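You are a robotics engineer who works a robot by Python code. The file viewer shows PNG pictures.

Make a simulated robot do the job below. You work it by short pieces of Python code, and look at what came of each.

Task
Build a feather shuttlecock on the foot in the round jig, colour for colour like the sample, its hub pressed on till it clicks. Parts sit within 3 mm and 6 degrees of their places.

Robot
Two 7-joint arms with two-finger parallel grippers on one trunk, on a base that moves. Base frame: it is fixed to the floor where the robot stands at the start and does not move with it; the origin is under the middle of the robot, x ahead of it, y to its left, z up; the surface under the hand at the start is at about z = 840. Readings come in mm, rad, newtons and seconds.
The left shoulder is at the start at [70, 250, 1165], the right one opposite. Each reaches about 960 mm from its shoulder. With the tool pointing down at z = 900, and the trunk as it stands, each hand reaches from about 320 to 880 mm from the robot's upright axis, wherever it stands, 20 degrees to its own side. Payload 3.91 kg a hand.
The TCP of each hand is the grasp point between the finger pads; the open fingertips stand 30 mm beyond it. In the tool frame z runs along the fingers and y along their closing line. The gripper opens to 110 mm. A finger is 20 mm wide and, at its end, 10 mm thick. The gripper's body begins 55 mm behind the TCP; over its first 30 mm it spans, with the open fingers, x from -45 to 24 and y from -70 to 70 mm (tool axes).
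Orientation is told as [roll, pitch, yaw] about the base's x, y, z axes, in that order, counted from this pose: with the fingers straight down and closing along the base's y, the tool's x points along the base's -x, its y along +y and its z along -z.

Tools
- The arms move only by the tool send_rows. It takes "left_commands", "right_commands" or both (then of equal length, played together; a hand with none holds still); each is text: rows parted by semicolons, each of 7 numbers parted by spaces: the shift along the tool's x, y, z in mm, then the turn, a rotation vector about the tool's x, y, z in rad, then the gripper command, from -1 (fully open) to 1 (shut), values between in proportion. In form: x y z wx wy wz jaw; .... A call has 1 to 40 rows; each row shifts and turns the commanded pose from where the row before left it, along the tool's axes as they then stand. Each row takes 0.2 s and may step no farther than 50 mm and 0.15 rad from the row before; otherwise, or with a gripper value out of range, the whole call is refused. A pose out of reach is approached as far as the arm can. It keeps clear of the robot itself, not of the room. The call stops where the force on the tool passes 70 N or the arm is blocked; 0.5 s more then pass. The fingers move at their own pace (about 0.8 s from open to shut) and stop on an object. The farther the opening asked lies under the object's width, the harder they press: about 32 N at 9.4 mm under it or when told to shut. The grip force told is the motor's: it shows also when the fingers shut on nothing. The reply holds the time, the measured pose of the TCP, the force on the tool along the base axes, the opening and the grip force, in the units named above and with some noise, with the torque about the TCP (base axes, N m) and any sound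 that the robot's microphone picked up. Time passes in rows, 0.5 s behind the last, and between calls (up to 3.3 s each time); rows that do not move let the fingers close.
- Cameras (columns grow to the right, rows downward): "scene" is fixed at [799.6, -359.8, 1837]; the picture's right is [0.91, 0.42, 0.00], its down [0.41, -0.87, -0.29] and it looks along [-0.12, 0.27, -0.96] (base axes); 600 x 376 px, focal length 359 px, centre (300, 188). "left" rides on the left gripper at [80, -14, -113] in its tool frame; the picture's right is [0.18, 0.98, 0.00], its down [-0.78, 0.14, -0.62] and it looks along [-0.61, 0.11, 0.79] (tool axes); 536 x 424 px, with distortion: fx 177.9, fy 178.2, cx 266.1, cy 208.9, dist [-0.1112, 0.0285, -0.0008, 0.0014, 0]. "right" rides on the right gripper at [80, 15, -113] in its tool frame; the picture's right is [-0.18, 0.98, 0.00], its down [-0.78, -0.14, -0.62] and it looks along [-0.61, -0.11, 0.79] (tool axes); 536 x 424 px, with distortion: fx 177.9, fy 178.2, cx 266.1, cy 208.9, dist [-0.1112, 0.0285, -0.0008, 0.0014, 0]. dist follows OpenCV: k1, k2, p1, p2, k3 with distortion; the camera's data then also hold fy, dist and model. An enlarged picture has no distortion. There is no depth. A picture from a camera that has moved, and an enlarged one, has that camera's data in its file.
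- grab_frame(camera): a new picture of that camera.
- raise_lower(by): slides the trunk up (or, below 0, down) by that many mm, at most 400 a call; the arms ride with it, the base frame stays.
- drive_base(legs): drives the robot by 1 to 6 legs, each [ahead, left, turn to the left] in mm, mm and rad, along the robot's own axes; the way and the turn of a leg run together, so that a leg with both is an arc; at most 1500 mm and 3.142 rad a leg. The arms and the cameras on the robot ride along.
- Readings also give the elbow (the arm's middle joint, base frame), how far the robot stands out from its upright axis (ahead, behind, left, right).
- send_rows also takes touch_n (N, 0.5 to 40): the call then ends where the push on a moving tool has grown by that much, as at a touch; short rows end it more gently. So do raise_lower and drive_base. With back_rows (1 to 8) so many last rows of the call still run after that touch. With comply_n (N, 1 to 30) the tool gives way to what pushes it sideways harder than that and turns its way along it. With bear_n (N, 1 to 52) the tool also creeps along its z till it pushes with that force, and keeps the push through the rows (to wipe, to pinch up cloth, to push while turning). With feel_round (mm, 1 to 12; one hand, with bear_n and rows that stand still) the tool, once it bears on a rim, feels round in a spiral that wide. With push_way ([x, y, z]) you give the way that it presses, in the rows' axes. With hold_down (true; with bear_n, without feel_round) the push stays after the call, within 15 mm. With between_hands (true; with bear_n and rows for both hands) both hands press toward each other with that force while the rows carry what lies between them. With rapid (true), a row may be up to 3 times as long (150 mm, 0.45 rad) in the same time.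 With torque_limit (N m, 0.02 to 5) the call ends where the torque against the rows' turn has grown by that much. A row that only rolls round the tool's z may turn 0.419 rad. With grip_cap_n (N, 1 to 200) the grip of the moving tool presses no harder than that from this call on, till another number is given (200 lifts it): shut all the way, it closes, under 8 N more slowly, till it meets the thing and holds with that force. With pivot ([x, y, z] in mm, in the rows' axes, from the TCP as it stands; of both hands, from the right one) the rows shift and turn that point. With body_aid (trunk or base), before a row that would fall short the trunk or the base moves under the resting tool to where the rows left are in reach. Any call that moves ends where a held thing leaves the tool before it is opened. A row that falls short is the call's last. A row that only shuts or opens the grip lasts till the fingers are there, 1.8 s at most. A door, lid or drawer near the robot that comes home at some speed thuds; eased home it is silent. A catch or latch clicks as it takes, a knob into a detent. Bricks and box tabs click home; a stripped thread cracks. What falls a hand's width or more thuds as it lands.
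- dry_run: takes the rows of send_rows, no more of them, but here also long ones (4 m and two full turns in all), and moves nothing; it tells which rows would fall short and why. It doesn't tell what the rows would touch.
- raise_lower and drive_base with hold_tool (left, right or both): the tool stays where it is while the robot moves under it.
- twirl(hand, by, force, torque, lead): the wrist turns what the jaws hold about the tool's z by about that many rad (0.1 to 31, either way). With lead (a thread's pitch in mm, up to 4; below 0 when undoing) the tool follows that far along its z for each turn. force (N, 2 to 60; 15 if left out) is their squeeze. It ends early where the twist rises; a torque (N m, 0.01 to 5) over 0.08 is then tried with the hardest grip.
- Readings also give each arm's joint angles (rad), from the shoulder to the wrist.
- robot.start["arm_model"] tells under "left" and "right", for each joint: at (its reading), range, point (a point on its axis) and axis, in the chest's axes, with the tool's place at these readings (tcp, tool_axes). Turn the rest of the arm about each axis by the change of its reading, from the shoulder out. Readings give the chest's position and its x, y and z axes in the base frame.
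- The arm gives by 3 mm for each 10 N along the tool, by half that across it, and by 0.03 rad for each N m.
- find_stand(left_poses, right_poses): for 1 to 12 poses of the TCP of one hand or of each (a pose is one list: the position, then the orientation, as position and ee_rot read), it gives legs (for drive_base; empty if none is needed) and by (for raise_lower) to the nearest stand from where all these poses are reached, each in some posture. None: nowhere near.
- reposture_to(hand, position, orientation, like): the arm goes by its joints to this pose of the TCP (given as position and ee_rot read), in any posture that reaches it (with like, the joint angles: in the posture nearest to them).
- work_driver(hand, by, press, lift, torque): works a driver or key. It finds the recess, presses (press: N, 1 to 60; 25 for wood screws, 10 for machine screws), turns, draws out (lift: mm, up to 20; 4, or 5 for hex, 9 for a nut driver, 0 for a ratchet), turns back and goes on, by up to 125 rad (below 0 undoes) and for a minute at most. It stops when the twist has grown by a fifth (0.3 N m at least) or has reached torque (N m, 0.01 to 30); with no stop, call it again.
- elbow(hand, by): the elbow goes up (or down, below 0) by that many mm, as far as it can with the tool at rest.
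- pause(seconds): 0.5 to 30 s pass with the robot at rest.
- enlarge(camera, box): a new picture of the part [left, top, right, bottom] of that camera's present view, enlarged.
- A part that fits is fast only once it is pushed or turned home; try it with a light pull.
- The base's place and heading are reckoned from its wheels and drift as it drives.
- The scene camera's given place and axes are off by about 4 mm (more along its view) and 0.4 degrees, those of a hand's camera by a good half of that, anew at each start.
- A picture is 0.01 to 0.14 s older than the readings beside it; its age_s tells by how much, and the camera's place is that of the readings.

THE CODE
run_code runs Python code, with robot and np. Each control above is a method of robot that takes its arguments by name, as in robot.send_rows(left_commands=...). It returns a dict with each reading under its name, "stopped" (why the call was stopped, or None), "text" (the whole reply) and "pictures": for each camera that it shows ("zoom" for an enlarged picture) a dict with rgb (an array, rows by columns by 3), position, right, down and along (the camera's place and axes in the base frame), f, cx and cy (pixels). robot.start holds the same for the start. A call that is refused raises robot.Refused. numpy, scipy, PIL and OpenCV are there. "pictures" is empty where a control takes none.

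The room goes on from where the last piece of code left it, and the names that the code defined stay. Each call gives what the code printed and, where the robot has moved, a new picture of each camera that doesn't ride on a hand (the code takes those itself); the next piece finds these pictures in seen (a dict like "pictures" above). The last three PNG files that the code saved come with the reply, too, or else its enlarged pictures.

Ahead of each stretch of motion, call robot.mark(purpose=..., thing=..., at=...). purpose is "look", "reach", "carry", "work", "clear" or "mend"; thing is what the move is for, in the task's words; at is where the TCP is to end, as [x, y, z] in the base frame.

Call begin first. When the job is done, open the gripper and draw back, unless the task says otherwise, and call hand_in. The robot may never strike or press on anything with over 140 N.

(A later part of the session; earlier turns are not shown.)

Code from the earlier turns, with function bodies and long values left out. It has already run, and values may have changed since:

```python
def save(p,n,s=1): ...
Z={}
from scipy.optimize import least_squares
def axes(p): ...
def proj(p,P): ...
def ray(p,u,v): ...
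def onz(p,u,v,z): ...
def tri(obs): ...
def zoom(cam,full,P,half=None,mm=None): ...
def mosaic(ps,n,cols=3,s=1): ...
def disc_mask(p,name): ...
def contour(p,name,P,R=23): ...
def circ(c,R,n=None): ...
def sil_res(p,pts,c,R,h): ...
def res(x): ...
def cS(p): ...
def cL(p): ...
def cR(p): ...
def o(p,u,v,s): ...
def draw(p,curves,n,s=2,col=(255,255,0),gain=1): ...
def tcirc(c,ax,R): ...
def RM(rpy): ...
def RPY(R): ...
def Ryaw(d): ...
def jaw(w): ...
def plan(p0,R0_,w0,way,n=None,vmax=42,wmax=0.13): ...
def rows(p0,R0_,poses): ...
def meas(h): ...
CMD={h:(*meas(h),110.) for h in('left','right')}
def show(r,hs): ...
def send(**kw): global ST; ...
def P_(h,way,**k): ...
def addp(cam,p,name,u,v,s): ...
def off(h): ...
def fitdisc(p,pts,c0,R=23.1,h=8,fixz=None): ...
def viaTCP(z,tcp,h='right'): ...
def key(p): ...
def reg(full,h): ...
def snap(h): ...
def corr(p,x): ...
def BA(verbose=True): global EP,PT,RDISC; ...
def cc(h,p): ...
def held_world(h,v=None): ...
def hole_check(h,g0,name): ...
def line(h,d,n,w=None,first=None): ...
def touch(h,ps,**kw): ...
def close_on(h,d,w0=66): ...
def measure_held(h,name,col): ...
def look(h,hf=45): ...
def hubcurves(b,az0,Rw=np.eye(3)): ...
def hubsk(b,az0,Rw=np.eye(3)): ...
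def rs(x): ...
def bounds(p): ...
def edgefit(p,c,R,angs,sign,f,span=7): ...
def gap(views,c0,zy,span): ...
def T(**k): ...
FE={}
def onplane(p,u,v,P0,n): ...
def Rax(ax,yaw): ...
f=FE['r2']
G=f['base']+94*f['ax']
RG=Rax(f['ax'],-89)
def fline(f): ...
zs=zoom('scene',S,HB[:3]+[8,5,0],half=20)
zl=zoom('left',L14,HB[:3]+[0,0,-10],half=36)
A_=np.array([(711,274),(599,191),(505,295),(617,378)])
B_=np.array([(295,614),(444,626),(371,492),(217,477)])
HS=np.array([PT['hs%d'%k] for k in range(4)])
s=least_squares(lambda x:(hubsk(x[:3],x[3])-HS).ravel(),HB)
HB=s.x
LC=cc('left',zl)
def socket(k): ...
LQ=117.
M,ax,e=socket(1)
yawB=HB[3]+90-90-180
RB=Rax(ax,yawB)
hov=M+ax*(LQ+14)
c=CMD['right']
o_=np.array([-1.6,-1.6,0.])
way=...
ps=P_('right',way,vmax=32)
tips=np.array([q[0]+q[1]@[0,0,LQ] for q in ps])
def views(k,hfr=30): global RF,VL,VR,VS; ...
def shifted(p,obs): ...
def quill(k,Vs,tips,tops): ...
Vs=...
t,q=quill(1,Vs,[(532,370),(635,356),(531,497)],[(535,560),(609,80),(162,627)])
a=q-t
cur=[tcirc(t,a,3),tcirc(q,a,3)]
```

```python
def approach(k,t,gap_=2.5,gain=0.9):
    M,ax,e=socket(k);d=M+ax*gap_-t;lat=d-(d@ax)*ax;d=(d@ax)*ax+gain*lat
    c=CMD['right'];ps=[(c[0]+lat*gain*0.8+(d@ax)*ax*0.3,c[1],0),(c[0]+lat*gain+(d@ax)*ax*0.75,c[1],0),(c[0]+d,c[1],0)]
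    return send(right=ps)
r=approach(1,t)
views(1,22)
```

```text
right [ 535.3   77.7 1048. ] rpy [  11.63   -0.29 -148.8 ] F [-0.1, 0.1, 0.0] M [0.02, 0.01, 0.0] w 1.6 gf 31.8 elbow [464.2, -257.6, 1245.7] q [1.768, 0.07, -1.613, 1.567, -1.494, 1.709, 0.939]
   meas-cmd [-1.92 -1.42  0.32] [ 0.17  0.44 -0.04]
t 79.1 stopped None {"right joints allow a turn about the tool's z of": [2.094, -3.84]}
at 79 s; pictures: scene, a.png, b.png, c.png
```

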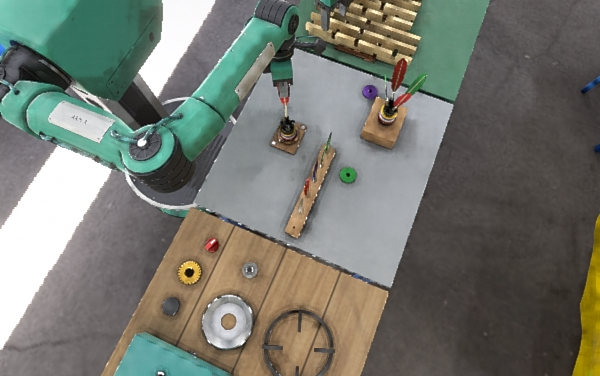

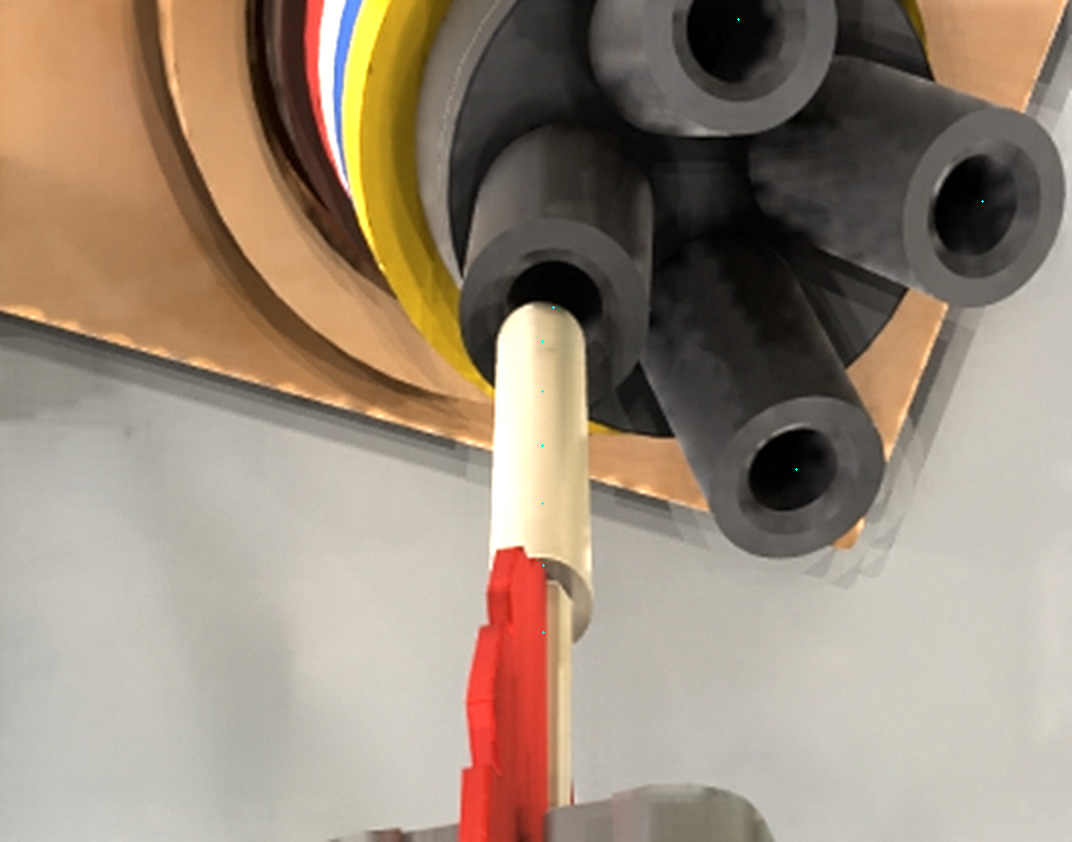

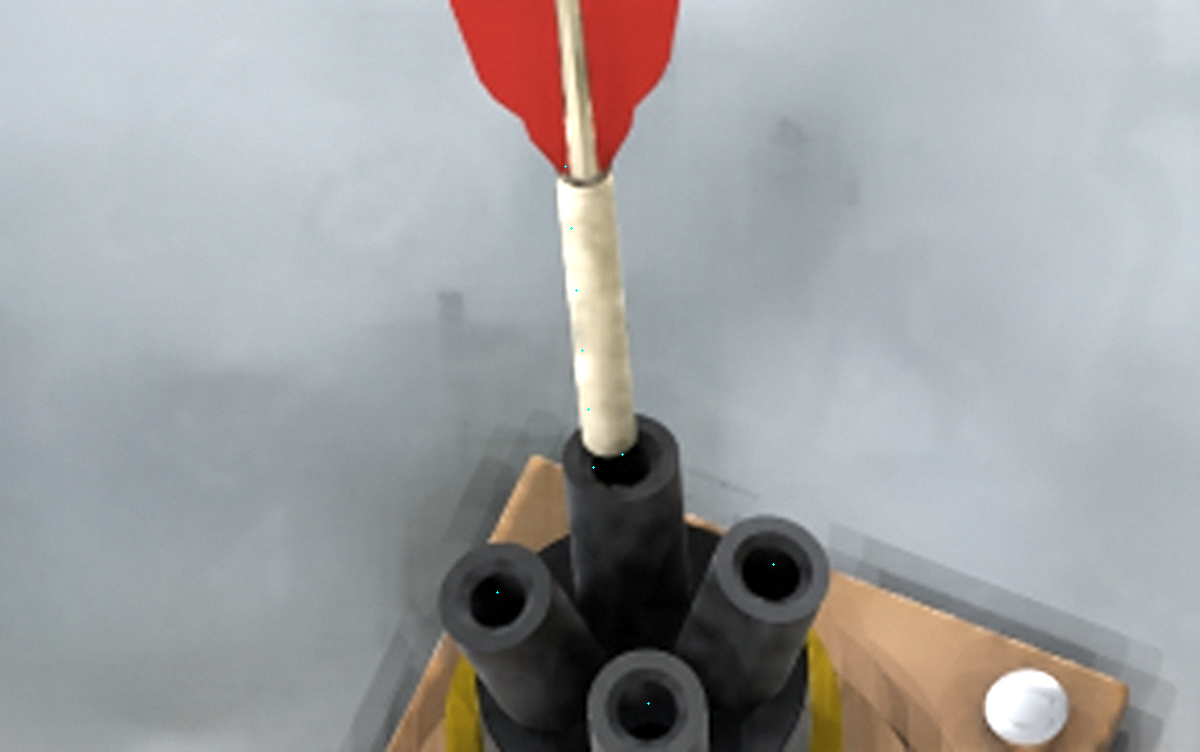

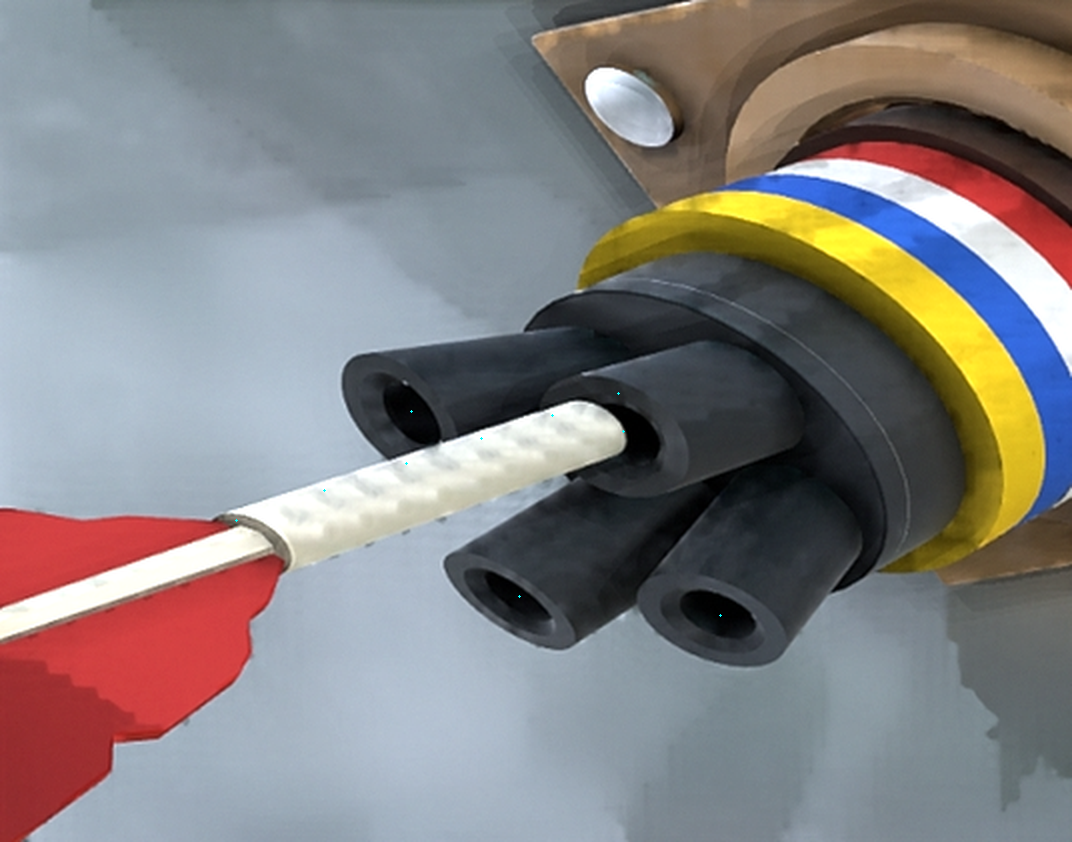

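```python
Vs=[shifted(VR,{1:(555,310),2:(797,476),3:(984,207)}),shifted(VS,{0:(771,569),1:(621,457),2:(496,595),3:(648,706)}),shifted(VL,{0:(711,613),1:(614,432),2:(400,413),3:(511,596)})]
t,q=quill(1,Vs,[(541,343),(610,435),(594,429)],[(542,601),(584,166),(252,543)])
```

```text
img shift [0.45 2.45] spread [0.33 0.87]
img shift [-0.6   1.51] spread [0.3  0.39]
img shift [-4.86 -0.12] spread [0.46 0.65]
tip [549.03  58.81 936.73] [0.17, 0.17, 0.29] top [544.42  66.49 979.95] [0.1, 0.19, 0.1] len 44.13469155673977
tip in socket frame (radial,tang,axial) [0.96 0.8  2.93] axis err deg [-0.29 -0.06]
tip in tool [  2.51   0.36 113.66] top in tool [ 2.33  0.3  69.53]
at 79 s; pictures: none, as the robot has not moved
```

```python
def insert(k,t,gain=0.6,depth=27,tn=4):
    M,ax,e=socket(k);d=M-t;lat=(d-(d@ax)*ax)*gain;L=-(d@ax)+depth
    c=CMD['right'];ps=[(c[0]+lat-ax*1.0,c[1],0)]+line('right',-ax*(L-1),8,first=lat-ax*1.0)
    p0=meas('right')[0];r=touch('right',ps,touch_n=tn);print('went',(p0-meas('right')[0])@ax,'depth',(p0-meas('right')[0])@ax+d@ax);return r
r=insert(1,t)
views(1,30)
```

```text
right [ 539.    72.4 1026.9] rpy [  11.63   -0.17 -148.8 ] F [0.0, 0.2, -0.3] M [0.02, 0.01, 0.0] w 1.6 gf 32.1 elbow [465.0, -261.8, 1232.1] q [1.74, 0.082, -1.637, 1.581, -1.524, 1.682, 0.941]
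   meas-cmd [-2.14 -1.16  8.38] [ 0.23  0.34 -0.04]
t 81.4 stopped stopped in row 9 (right hand): the force on the tool changed by as much as was asked; the commanded pose now lies on the row's line, as far along as the tool got {"right joints allow a turn about the tool's z of": [2.094, -3.84], 'stopped in row 9 (right hand)': "the force on the tool changed by as much as was asked; the commanded pose now lies on the row's line, as far along as the tool got"}
went 21.980041374684482 depth 19.05290647825955
at 81 s; pictures: scene, a.png, b.png, c.png
```

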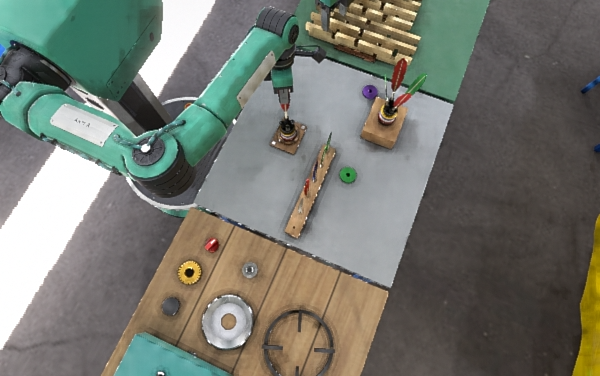

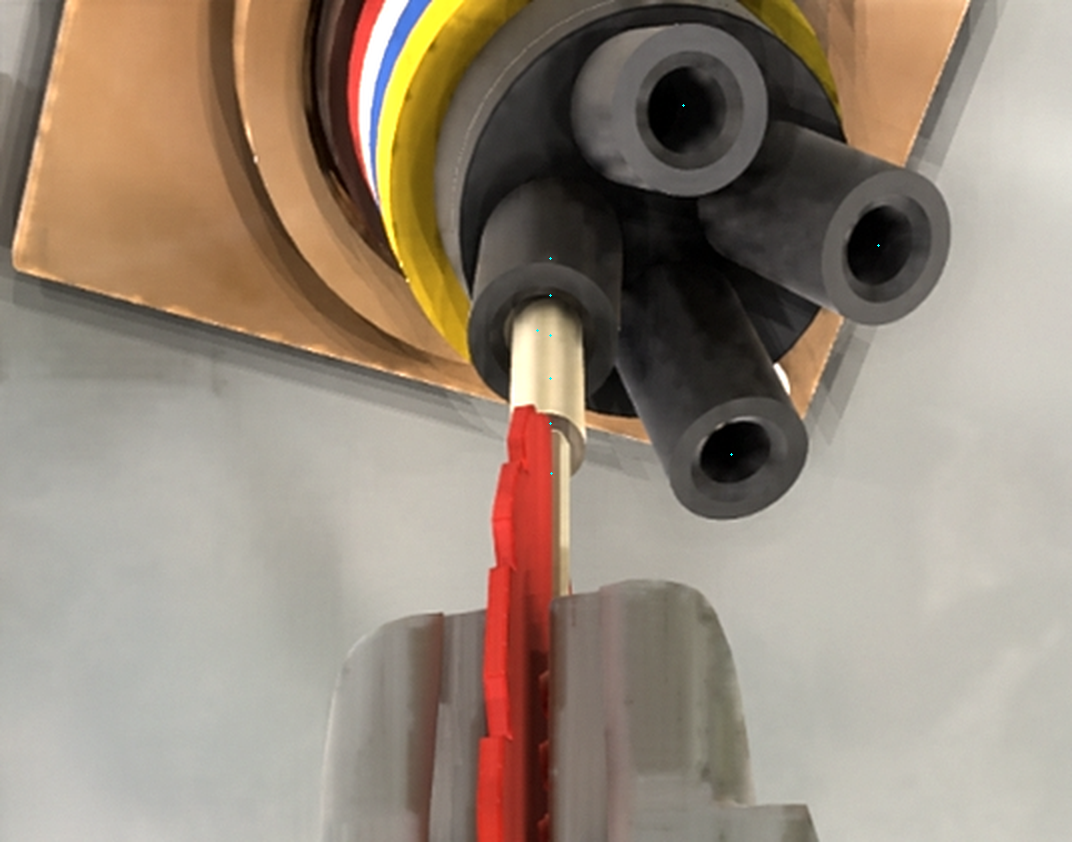

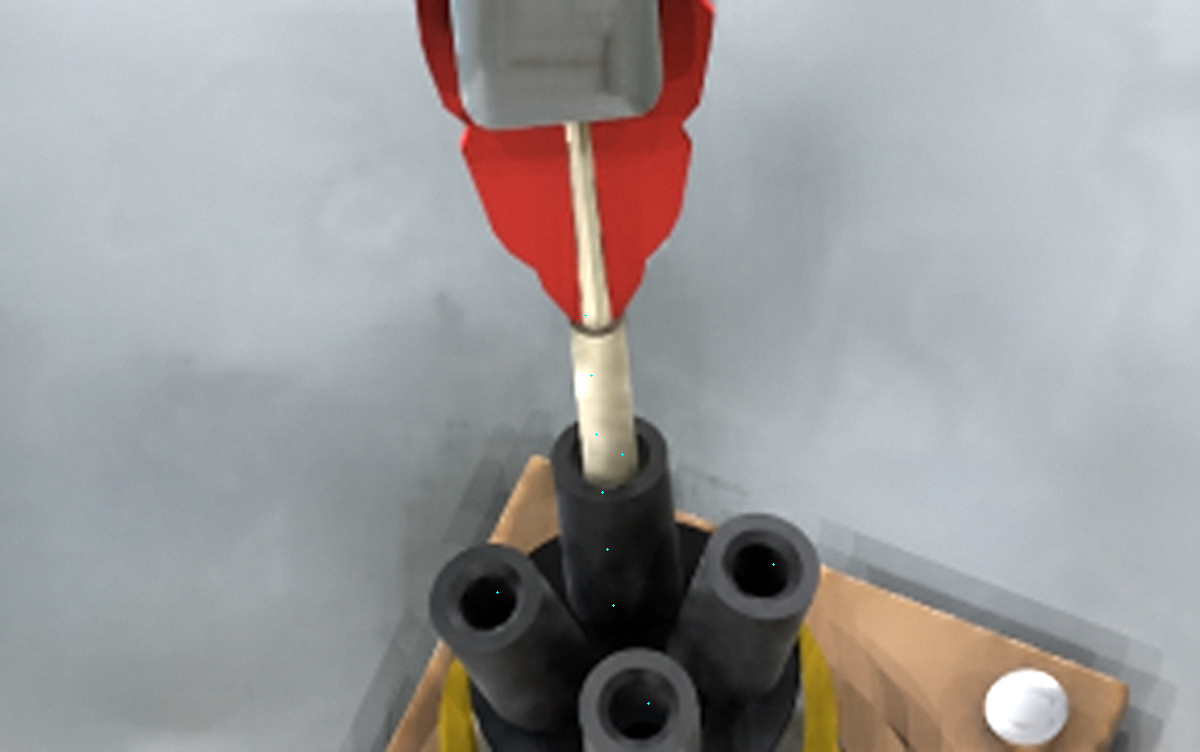

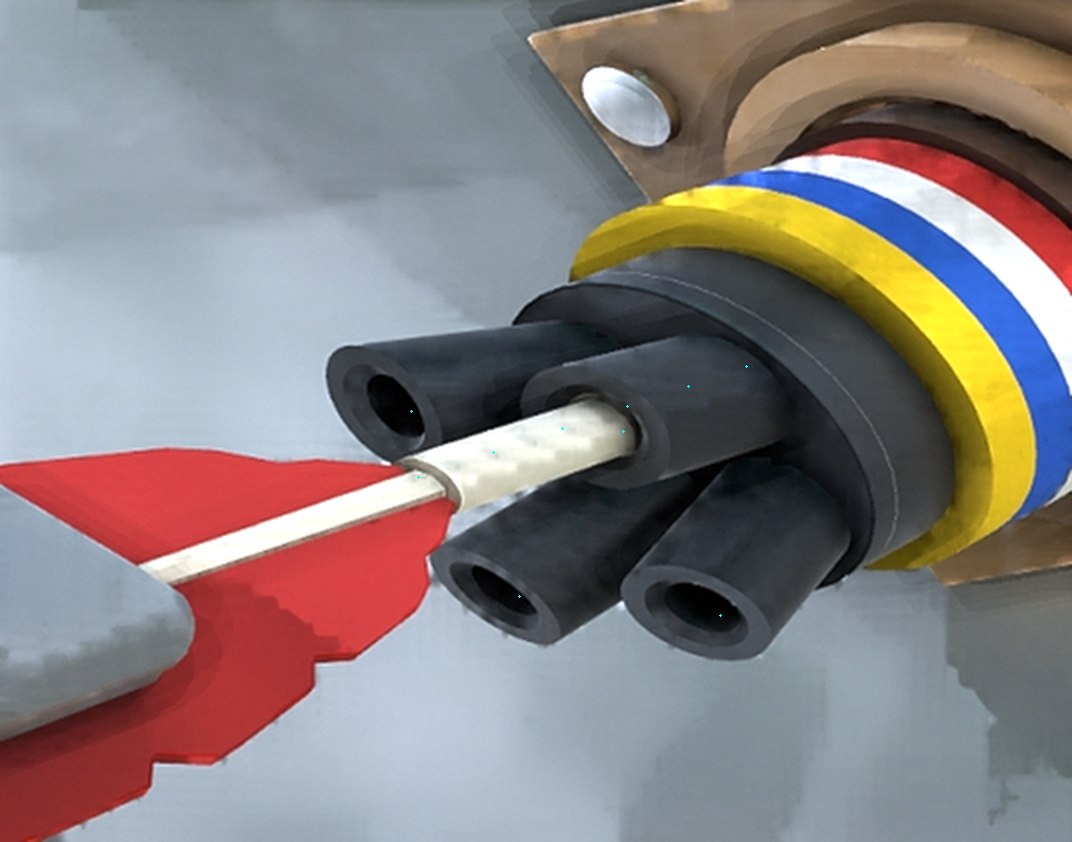

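```python
SP=cS(Z['Ss'])
hb=np.array([804.1,193.0,943.6])
uv=np.array([(456,578),(511,520),(526,630)])
def rs(x): return (proj(SP,hubsk([x[0],x[1],943.6],x[2])[[2,1,3]])-((uv+.5)/2-.5)).ravel()
s=least_squares(rs,[804,193,28]);print(s.x,s.fun);sb=np.array([s.x[0],s.x[1],943.6]);saz=s.x[2]
for k,qt,en in((1,(531,449),(633,89)),(2,(454,531),None),(3,(549,609),(683,469)),(0,None,(874,266))):
    a=np.radians(saz+90*k);e_=np.array([np.cos(a),np.sin(a),0]);ax_=e_*np.sin(np.radians(12))+np.array([0,0,np.cos(np.radians(12))]);M_=hubsk(sb,saz)[k]
    for nm,u in(('qt',qt),('end',en)):
        if u:
            s2=least_squares(lambda L:proj(SP,M_+L[0]*ax_)[0]-((np.array(u)+.5)/2-.5),[20.]);print(k,nm,s2.x,s2.fun)
A_,B_,C_=VR,VS,VL
m=tri([o(VR,542,333,2),o(VS,610,458,2),o(VL,595,424,2)]);qq=tri([o(VR,546,444,2),o(VS,598,316,2),o(VL,426,484,2)]);print(m,qq,np.linalg.norm(m[0]-qq[0]))
```

```text
[803.85 192.77  27.81] [-0.35 -0.13  0.07 -0.67  0.29  0.78]
1 qt [23.72] [0.23 0.07]
1 end [131.74] [1.75 0.51]
2 qt [22.49] [1.1  0.02]
3 qt [18.79] [-0.97 -0.82]
3 end [119.22] [-5.47 -4.63]
0 end [130.82] [-6.09 -5.37]
(array([549.71,  56.85, 934.51]), [1.01, 0.16, 0.87]) (array([547.43,  60.91, 958.1 ]), [0.87, 0.11, 0.76]) 24.04174806769326
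at 81 s; pictures: none, as the robot has not moved
```

```python
robot.mark(purpose='work',thing='red feather',at=[round(float(v)) for v in meas('right')[0]-ax*2])
p0=meas('right')[0];ps=line('right',-ax*5,3);ps+=[ps[-1]]*2
r=send(right=ps);print((p0-meas('right')[0])@ax)
views(1,30)
```

```text
right [ 538.6   73.  1026.2] rpy [  11.97    0.   -148.63] F [-1.1, 0.6, 11.5] M [-0.08, -0.07, 0.0] w 1.6 gf 32.0 elbow [465.9, -261.1, 1233.1] q [1.738, 0.079, -1.641, 1.576, -1.527, 1.682, 0.939]
   meas-cmd [-2.86  0.07  4.51] [0.02 0.01 0.13]
t 82.7 stopped None {'left_mean force': [0.25, -0.01, 0.1], 'right_mean force': [-0.76, 0.9, 11.08], "right joints allow a turn about the tool's z of": [2.094, -3.84]}
0.5349124603713513
at 83 s; pictures: scene, a.png, b.png, c.png
```

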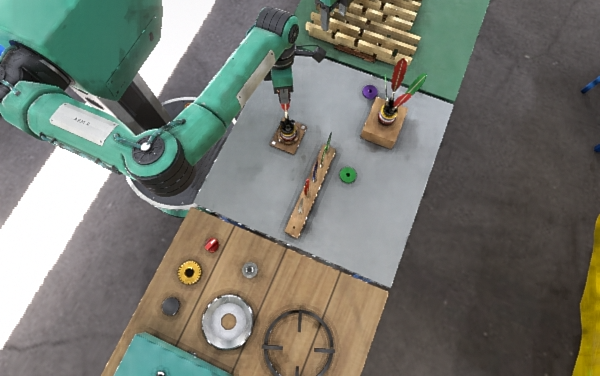

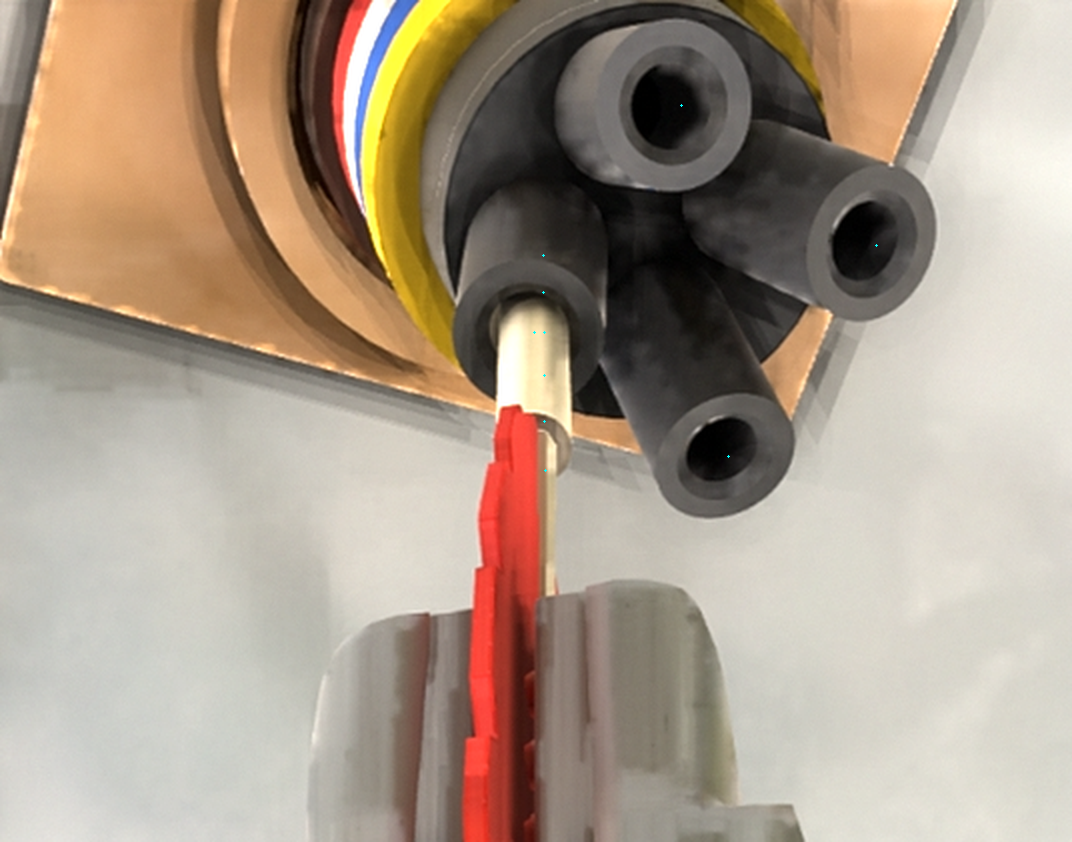

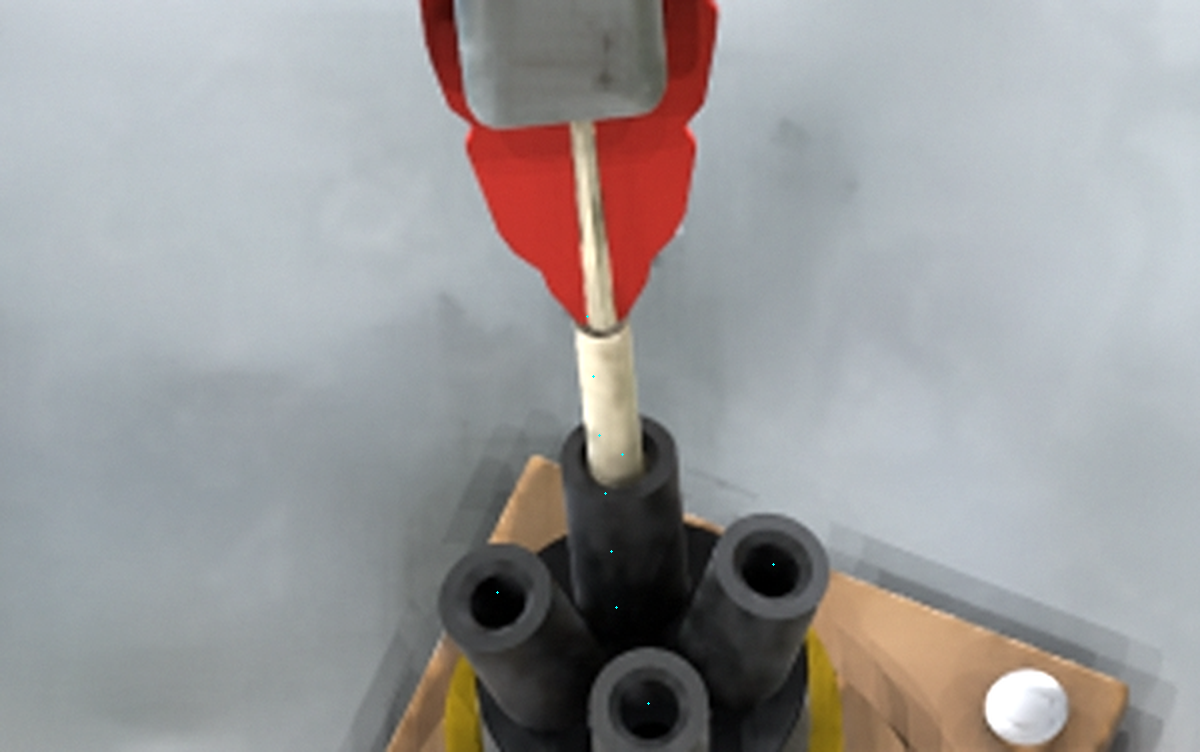

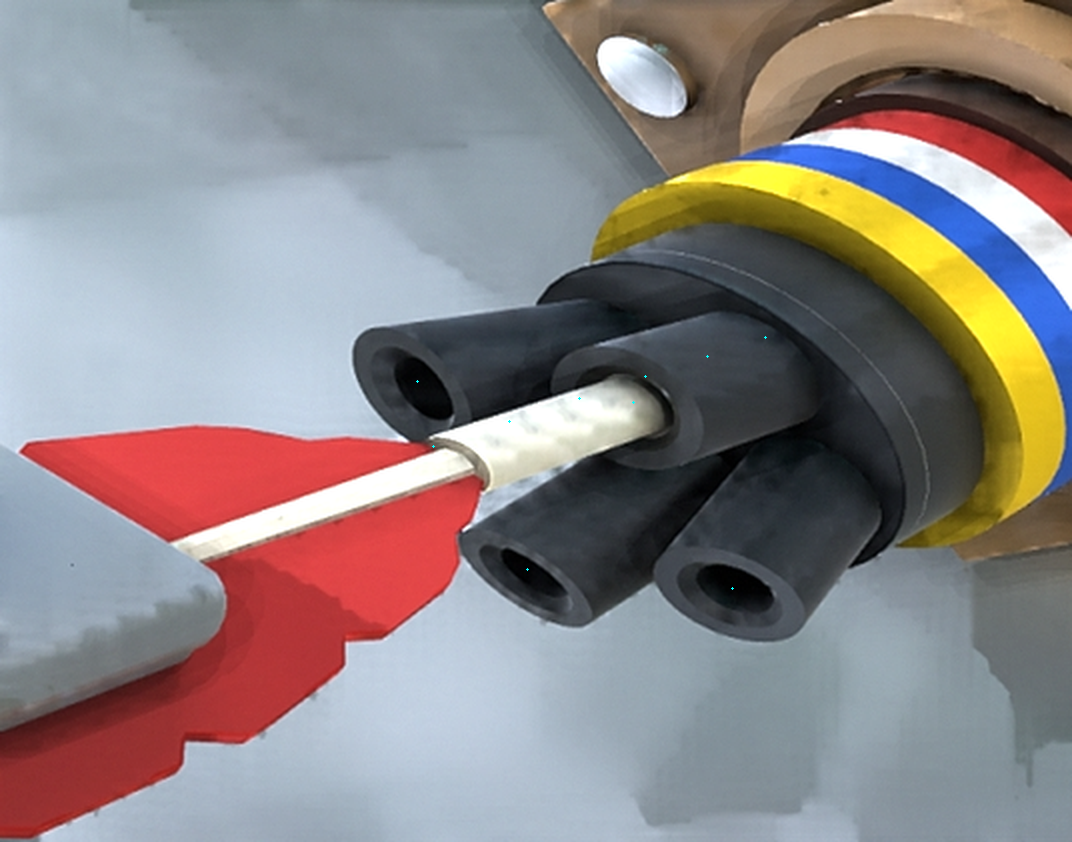

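```python
LQ=113.7
def release(k,name,unload=0.0):
    M,ax,e=socket(k);c=CMD['right']
    robot.mark(purpose='clear',thing=name,at=[round(float(v)) for v in meas('right')[0]+ax*82])
    return send(right=[(c[0]+ax*unload*0.8,c[1],6),(c[0]+ax*unload,c[1],22)])
def to_feather(k,fn,name,mid):
    global f,G,RG
    M,ax,e=socket(k);c=CMD['right']
    f=FE[fn];G=f['base']+(964.5-f['base'][2])*f['ax'];RG=Rax(f['ax'],-88);o_=np.array([-2.0,-1.4,0.0])
    way=[(c[0]+ax*45,c[1],22),(c[0]+ax*84,c[1],22)]+mid+[(G+92*f['ax']-o_,RG,24),(G+55*f['ax']-o_,RG,24),(G-o_,RG,24)]
    ps=P_('right',way,vmax=34);print(np.hstack([np.array([q[0] for q in ps]),np.array([q[0]+q[1]@[0,0,30] for q in ps])]))
    print(robot.dry_run(right_commands=rows(c[0],c[1],ps))['text']);return ps
r=release(1,'red feather',3.5)
ps=to_feather(1,'g2','green feather',[([620,40,1105],Rax([-0.05,0.08,1],-115),24)])
```

```text
right [ 539.    74.1 1024. ] rpy [  11.97   -0.11 -148.63] F [0.5, 0.3, 0.8] M [0.03, -0.01, 0.02] w 21.4 gf 0.0 elbow [465.9, -261.4, 1231.5] q [1.738, 0.077, -1.641, 1.58, -1.527, 1.682, 0.942]
   meas-cmd [-2.08  0.55 -1.11] [-0.04  0.11  0.13]
t 83.5 stopped None {"right joints allow a turn about the tool's z of": [2.094, -3.84]}
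[[ 540.26   74.89 1032.49  543.5    69.56 1003.15]
 [ 537.82   78.92 1054.65  541.06   73.58 1025.3 ]
 [ 533.75   85.64 1091.62  536.98   80.3  1062.28]
 [ 533.08   87.91 1107.26  536.25   82.85 1077.86]
 [ 544.56   81.76 1107.08  547.47   77.38 1077.55]
 [ 564.84   70.79 1106.7   567.42   67.07 1077.04]
 [ 589.19   57.43 1106.11  591.35   54.32 1076.35]
 [ 612.87   44.12 1105.32  614.55   41.56 1075.48]
 [ 635.05   31.07 1102.6   636.21   29.05 1072.69]
 [ 662.13   14.61 1092.99  662.74   13.09 1063.04]
 [ 686.22   -0.47 1077.89  686.22   -1.55 1047.91]
 [ 698.27   -8.7  1059.18  697.61   -9.41 1029.19]
 [ 697.8    -9.65 1028.4   697.03  -10.33  998.42]
 [ 696.91  -10.38  994.62  696.15  -11.06  964.64]
 [ 696.34  -10.89  971.99  695.57  -11.56  942.01]
 [ 696.15  -11.06  964.45  695.38  -11.73  934.46]]
every row is in reach
at 83 s; pictures: scene
```

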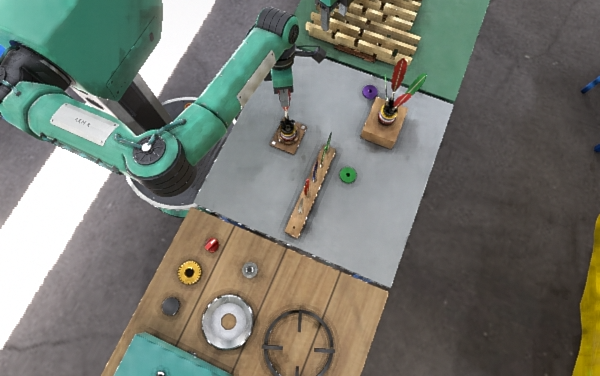

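```python
def to_feather(k,fn,name,mid):
    global f,G,RG
    M,ax,e=socket(k);c=CMD['right']
    f=FE[fn];G=f['base']+(964.5-f['base'][2])*f['ax'];RG=Rax(f['ax'],-88);o_=np.array([-2.0,-1.4,0.0])
    way=[(c[0]+ax*50,c[1],22),(c[0]+ax*96,c[1],22)]+mid+[(G+92*f['ax']-o_,RG,24),(G+55*f['ax']-o_,RG,24),(G-o_,RG,24)]
    ps=P_('right',way,vmax=34);print(np.array([q[0]+q[1]@[0,0,30] for q in ps]).round(0).tolist())
    d=robot.dry_run(right_commands=rows(c[0],c[1],ps))['text'];print(d);assert d.startswith('every')
    robot.mark(purpose='reach',thing=name,at=[round(float(v)) for v in G])
    r=send(right=ps)
    F_=snap('right');z=zoom('right',F_,G+[0,0,-40],half=60);p,R=meas('right');print('feather in tool',R.T@(G-p))
    draw(cc('right',z),[fline(f)],'a.png',1.6,col=(0,255,255))
    Lf=snap('left');save(zoom('left',Lf,HB[:3]+[0,0,60],half=70),'b.png',1.6)
    return r
r=to_feather(1,'g2','green feather',[([620,40,1115],Rax([-0.05,0.08,1],-115),24)])
```

```text
[[543.0, 70.0, 1003.0], [541.0, 74.0, 1026.0], [537.0, 80.0, 1063.0], [534.0, 85.0, 1090.0], [542.0, 81.0, 1089.0], [561.0, 71.0, 1089.0], [586.0, 58.0, 1087.0], [611.0, 44.0, 1086.0], [632.0, 31.0, 1083.0], [659.0, 15.0, 1072.0], [684.0, -0.0, 1053.0], [697.0, -9.0, 1031.0], [697.0, -10.0, 1000.0], [696.0, -11.0, 965.0], [696.0, -12.0, 942.0], [695.0, -12.0, 934.0]]
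every row is in reach
right [693.7 -12.1 961.1] rpy [ -1.6   -1.38 -88.18] F [-0.7, 0.4, 0.0] M [0.02, -0.03, 0.03] w 23.8 gf 0.1 elbow [466.5, -298.8, 1169.7] q [1.58, 0.176, -1.621, 1.141, -1.538, 1.562, -0.639]
   meas-cmd [-2.45 -1.04 -3.35] [-0.14  0.1  -0.2 ]
t 87.1 stopped None {"right joints allow a turn about the tool's z of": [3.665, -2.269]}
feather in tool [-0.45  0.34 -3.35]
at 87 s; pictures: scene, a.png, b.png
```

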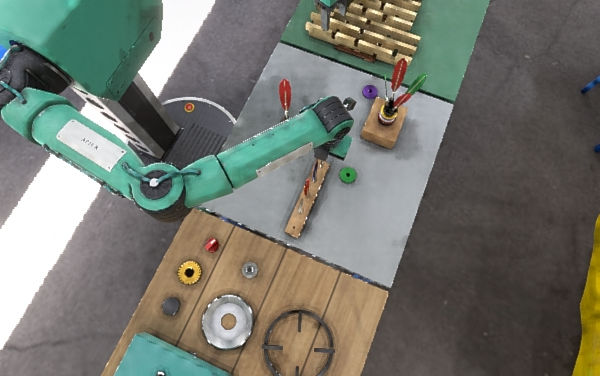

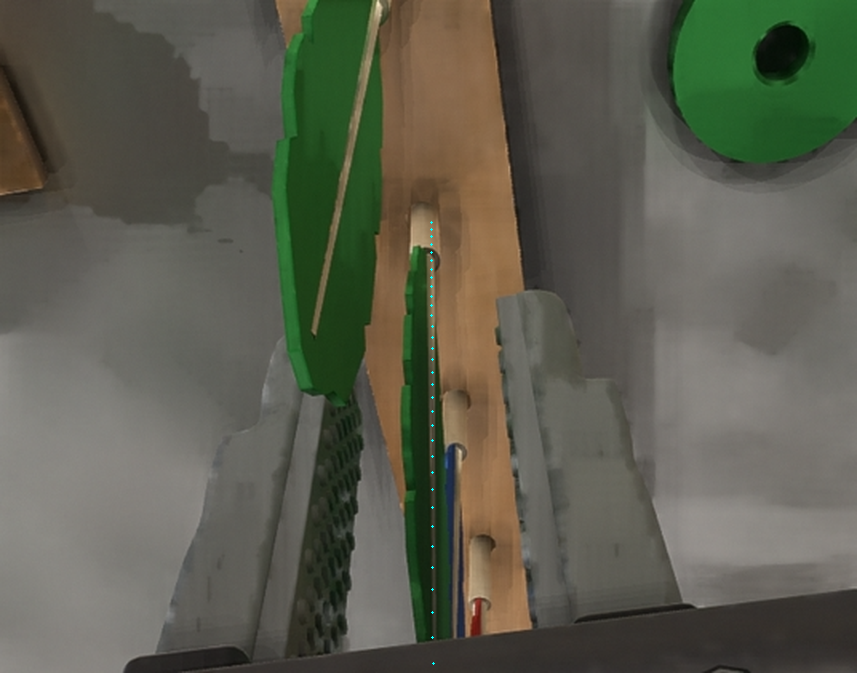

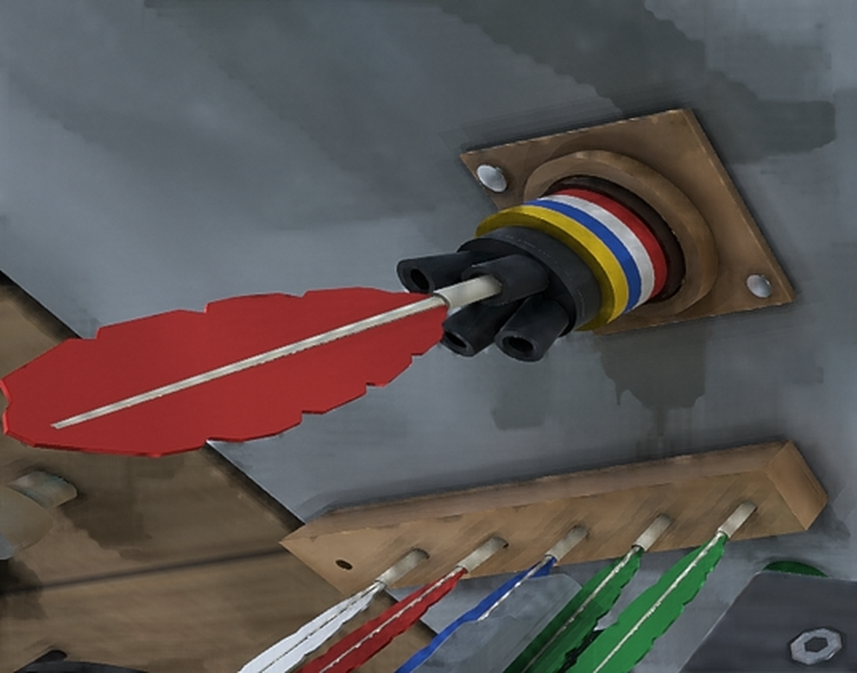

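```python
def pick_and_carry(k,name,yaw,mids,tipoff=(1.2,0.1),o_=(-1.5,-1.3,-2.5),gap_=6):
    global LQ
    c=CMD['right'];r=send(right=[(c[0],c[1],10),(c[0],c[1],0),(c[0],c[1],0)])
    assert 0.8<r['right_grip_width']<4
    LQ=113.7+(meas('right')[0][2]-963.0)
    M,ax,e=socket(k);RB=Rax(ax,yaw);hov=M+ax*gap_-RB@np.array([*tipoff,LQ])-np.array(o_)
    c=CMD['right']
    way=[(c[0]+f['ax']*45,c[1],0)]+mids(c[0],hov,ax,e,RB)+[(hov,RB,0)]
    ps=P_('right',way,vmax=30)
    print(np.array([q[0]+q[1]@[0,0,LQ] for q in ps]).round(0).tolist())
    d=robot.dry_run(right_commands=rows(c[0],c[1],ps))['text'];print(d);assert d.startswith('every')
    robot.mark(purpose='carry',thing=name,at=[round(float(v)) for v in M+ax*(LQ-20)])
    r=send(right=ps);views(k,26);return r
yawC=HB[3]+180-90-180
r=pick_and_carry(2,'green feather',yawC,lambda p,hov,ax,e,RB:[(p+[-45,0,100],Rax([0,0,1],-82),0),([585,-5,1082],Rax(ax+[0,0,1.5],-70),0),(hov+ax*16+[6,-4,0],Rax(ax+[0,0,0.1],yawC-1),0)])
```

```text
right [693.6 -12.3 960.8] rpy [ -1.72  -1.49 -88.18] F [-0.1, 0.1, -1.0] M [0.0, -0.01, -0.01] w 1.8 gf 31.8 elbow [466.5, -298.8, 1169.7] q [1.58, 0.175, -1.621, 1.14, -1.536, 1.566, -0.641]
   meas-cmd [-2.55 -1.24 -3.65] [-0.26  0.21 -0.2 ]
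t 88.0 stopped None {'left_mean force': [-0.21, -0.23, -0.02], 'right_mean force': [-0.18, -0.25, 0.24], "right joints allow a turn about the tool's z of": [3.665, -2.269]}
[[694.0, -13.0, 860.0], [694.0, -13.0, 881.0], [693.0, -12.0, 909.0], [675.0, -12.0, 935.0], [651.0, -11.0, 953.0], [627.0, -8.0, 964.0], [600.0, -2.0, 970.0], [574.0, 8.0, 969.0], [551.0, 24.0, 961.0], [546.0, 33.0, 950.0], [546.0, 36.0, 942.0]]
every row is in reach
right [ 525.    25.2 1049.8] rpy [ 11.57   0.06 -59.07] F [0.0, -0.8, -0.7] M [-0.02, 0.02, -0.04] w 1.8 gf 31.7 elbow [450.3, -363.0, 1215.2] q [1.705, 0.339, -1.525, 1.857, -1.595, 1.506, -0.585]
   meas-cmd [-1.45  1.04 -1.68] [-0.17  0.39 -0.32]
t 90.5 stopped None {"right joints allow a turn about the tool's z of": [3.665, -2.269]}
at 91 s; pictures: scene, a.png, b.png, c.png
```

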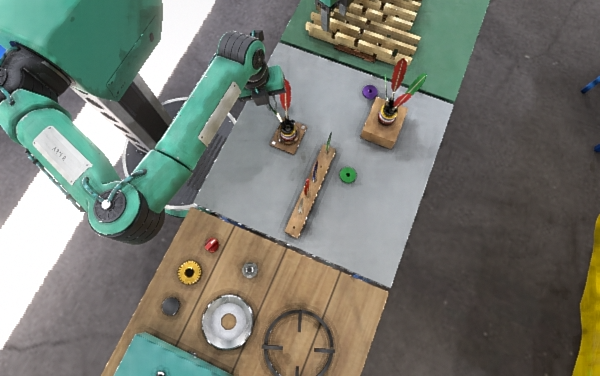

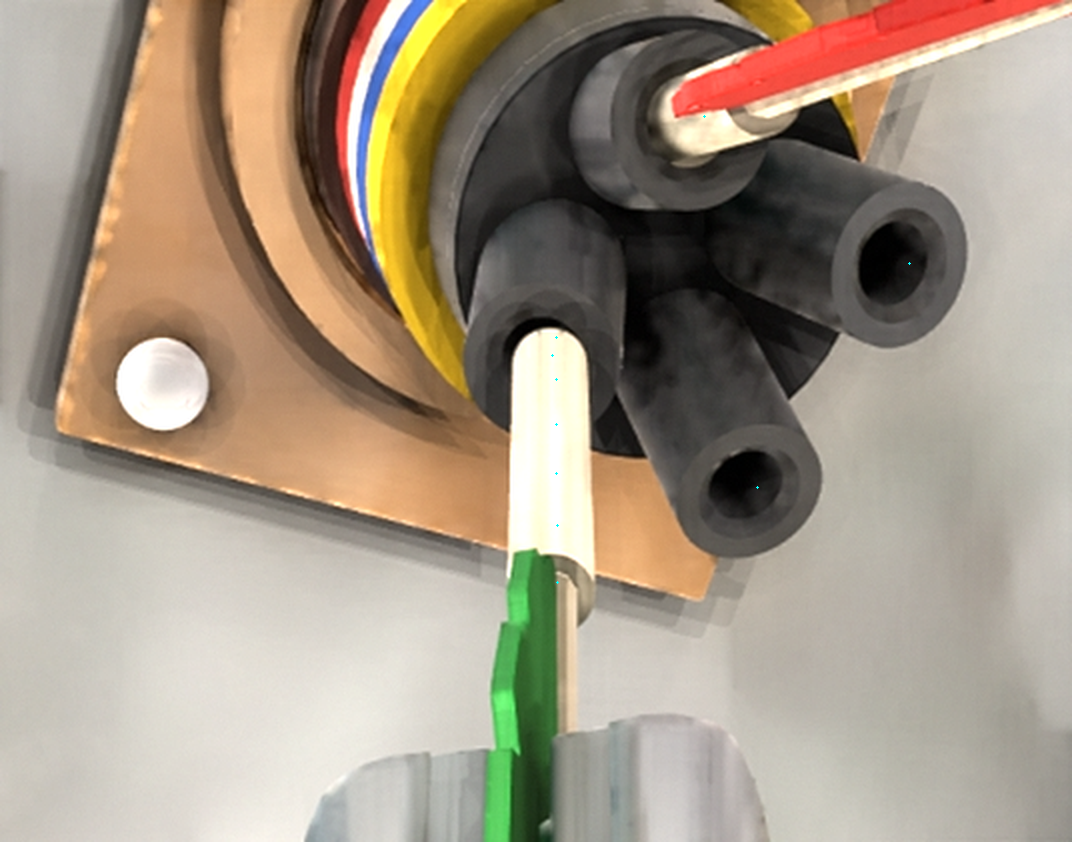

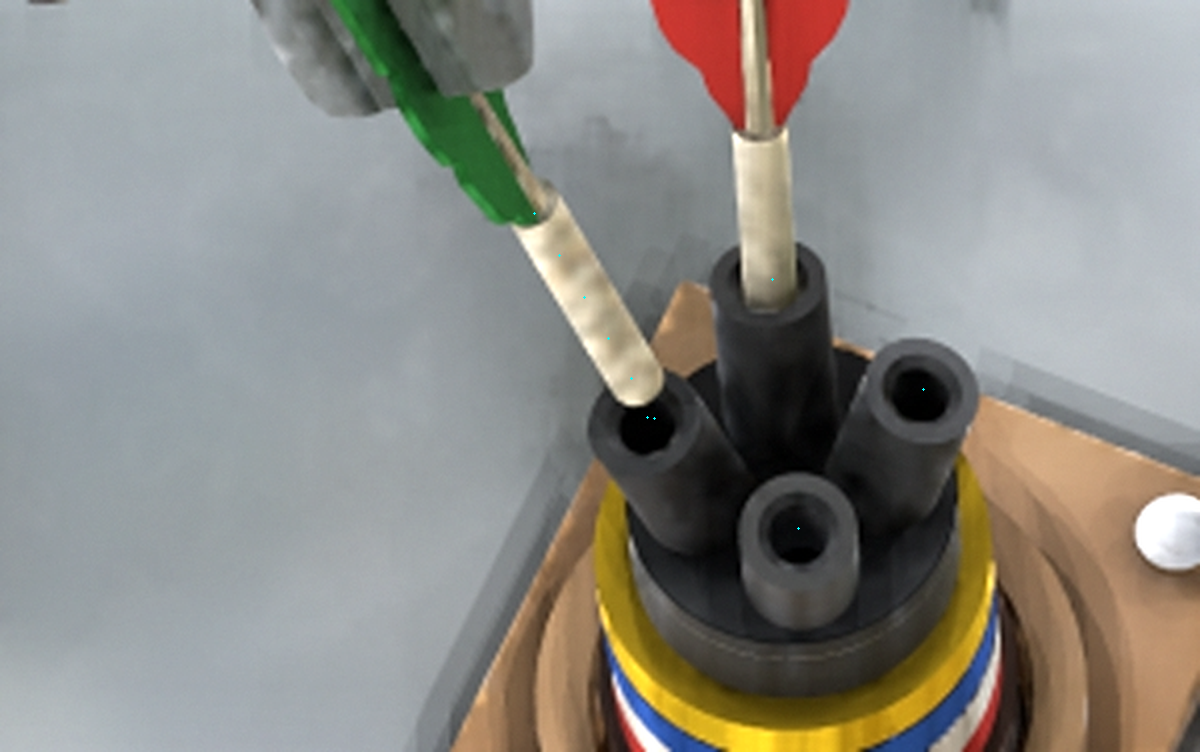

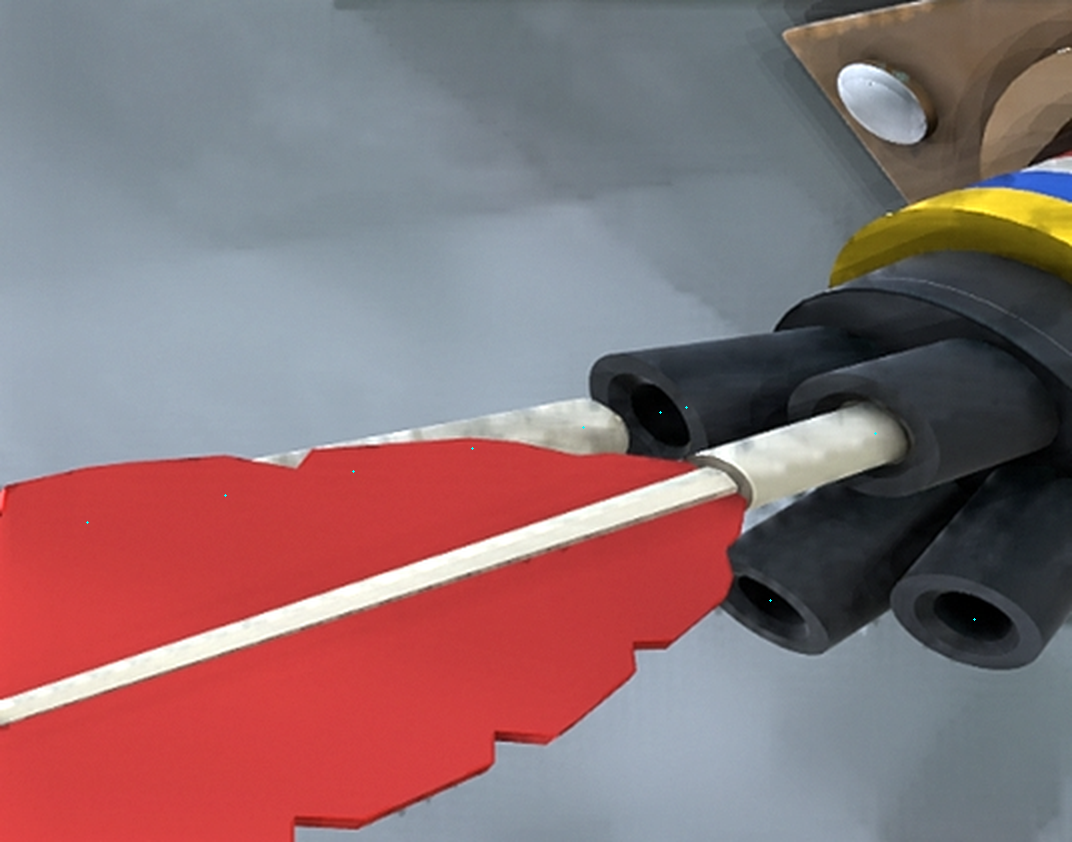

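```python
Vs=[shifted(VR,{2:(542,360),3:(747,490),0:(899,263)}),shifted(VS,{0:(921,391),1:(768,282),2:(643,421),3:(798,530)}),shifted(VL,{0:(965,620),2:(648,412),3:(775,603)})]
t,q=quill(2,Vs,[(550,364),(636,379),(598,427)],[(552,592),(531,203),None])
```

```text
img shift [-5.35  1.06] spread [0.12 1.11]
img shift [-1.35  1.14] spread [0.75 0.46]
img shift [-2.81  0.48] spread [3.73 0.67]
tip [544.16  37.72 940.95] [0.15, 0.05, 0.13] top [536.86  32.75 983.39] [0.04, 0.04] len 43.34885122076826
tip in socket frame (radial,tang,axial) [-1.05 -1.54  6.82] axis err deg [-0.26  0.61]
tip in tool [  0.78   0.57 111.22] top in tool [ 0.31  0.45 67.88]
at 91 s; pictures: none, as the robot has not moved
```

```python
Vs[2]=shifted(VL,{0:(965,620),2:(648,412)})
t,q=quill(2,Vs,[(550,364),(636,379),(598,427)],[(552,592),(531,203),None])
r=insert(2,t,gain=0.65,depth=26,tn=6)
views(2,30)
```

```text
img shift [-5.42  0.07] spread [0.73 0.39]
tip [544.24  37.78 940.73] [0.13, 0.12, 0.24] top [536.86  32.75 983.39] [0.04, 0.04] len 43.582097378633854
tip in socket frame (radial,tang,axial) [-1.09 -1.55  6.58] axis err deg [-0.19  0.62]
tip in tool [  0.79   0.62 111.46] top in tool [ 0.31  0.45 67.88]
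right [ 529.7   26.6 1024.5] rpy [ 11.69   0.06 -59.07] F [-0.1, 0.1, 2.6] M [0.08, -0.05, 0.03] w 1.8 gf 32.4 elbow [452.5, -362.9, 1203.4] q [1.667, 0.339, -1.553, 1.852, -1.642, 1.477, -0.586]
   meas-cmd [-2.48  0.15  5.04] [-0.11  0.3  -0.32]
t 93.0 stopped stopped in row 9 (right hand): the force on the tool changed by as much as was asked; the commanded pose now lies on the row's line, as far along as the tool got {"right joints allow a turn about the tool's z of": [3.665, -2.269], 'stopped in row 9 (right hand)': "the force on the tool changed by as much as was asked; the commanded pose now lies on the row's line, as far along as the tool got"}
went 25.73356226306542 depth 19.151748257239706
at 93 s; pictures: scene, a.png, b.png, c.png
```

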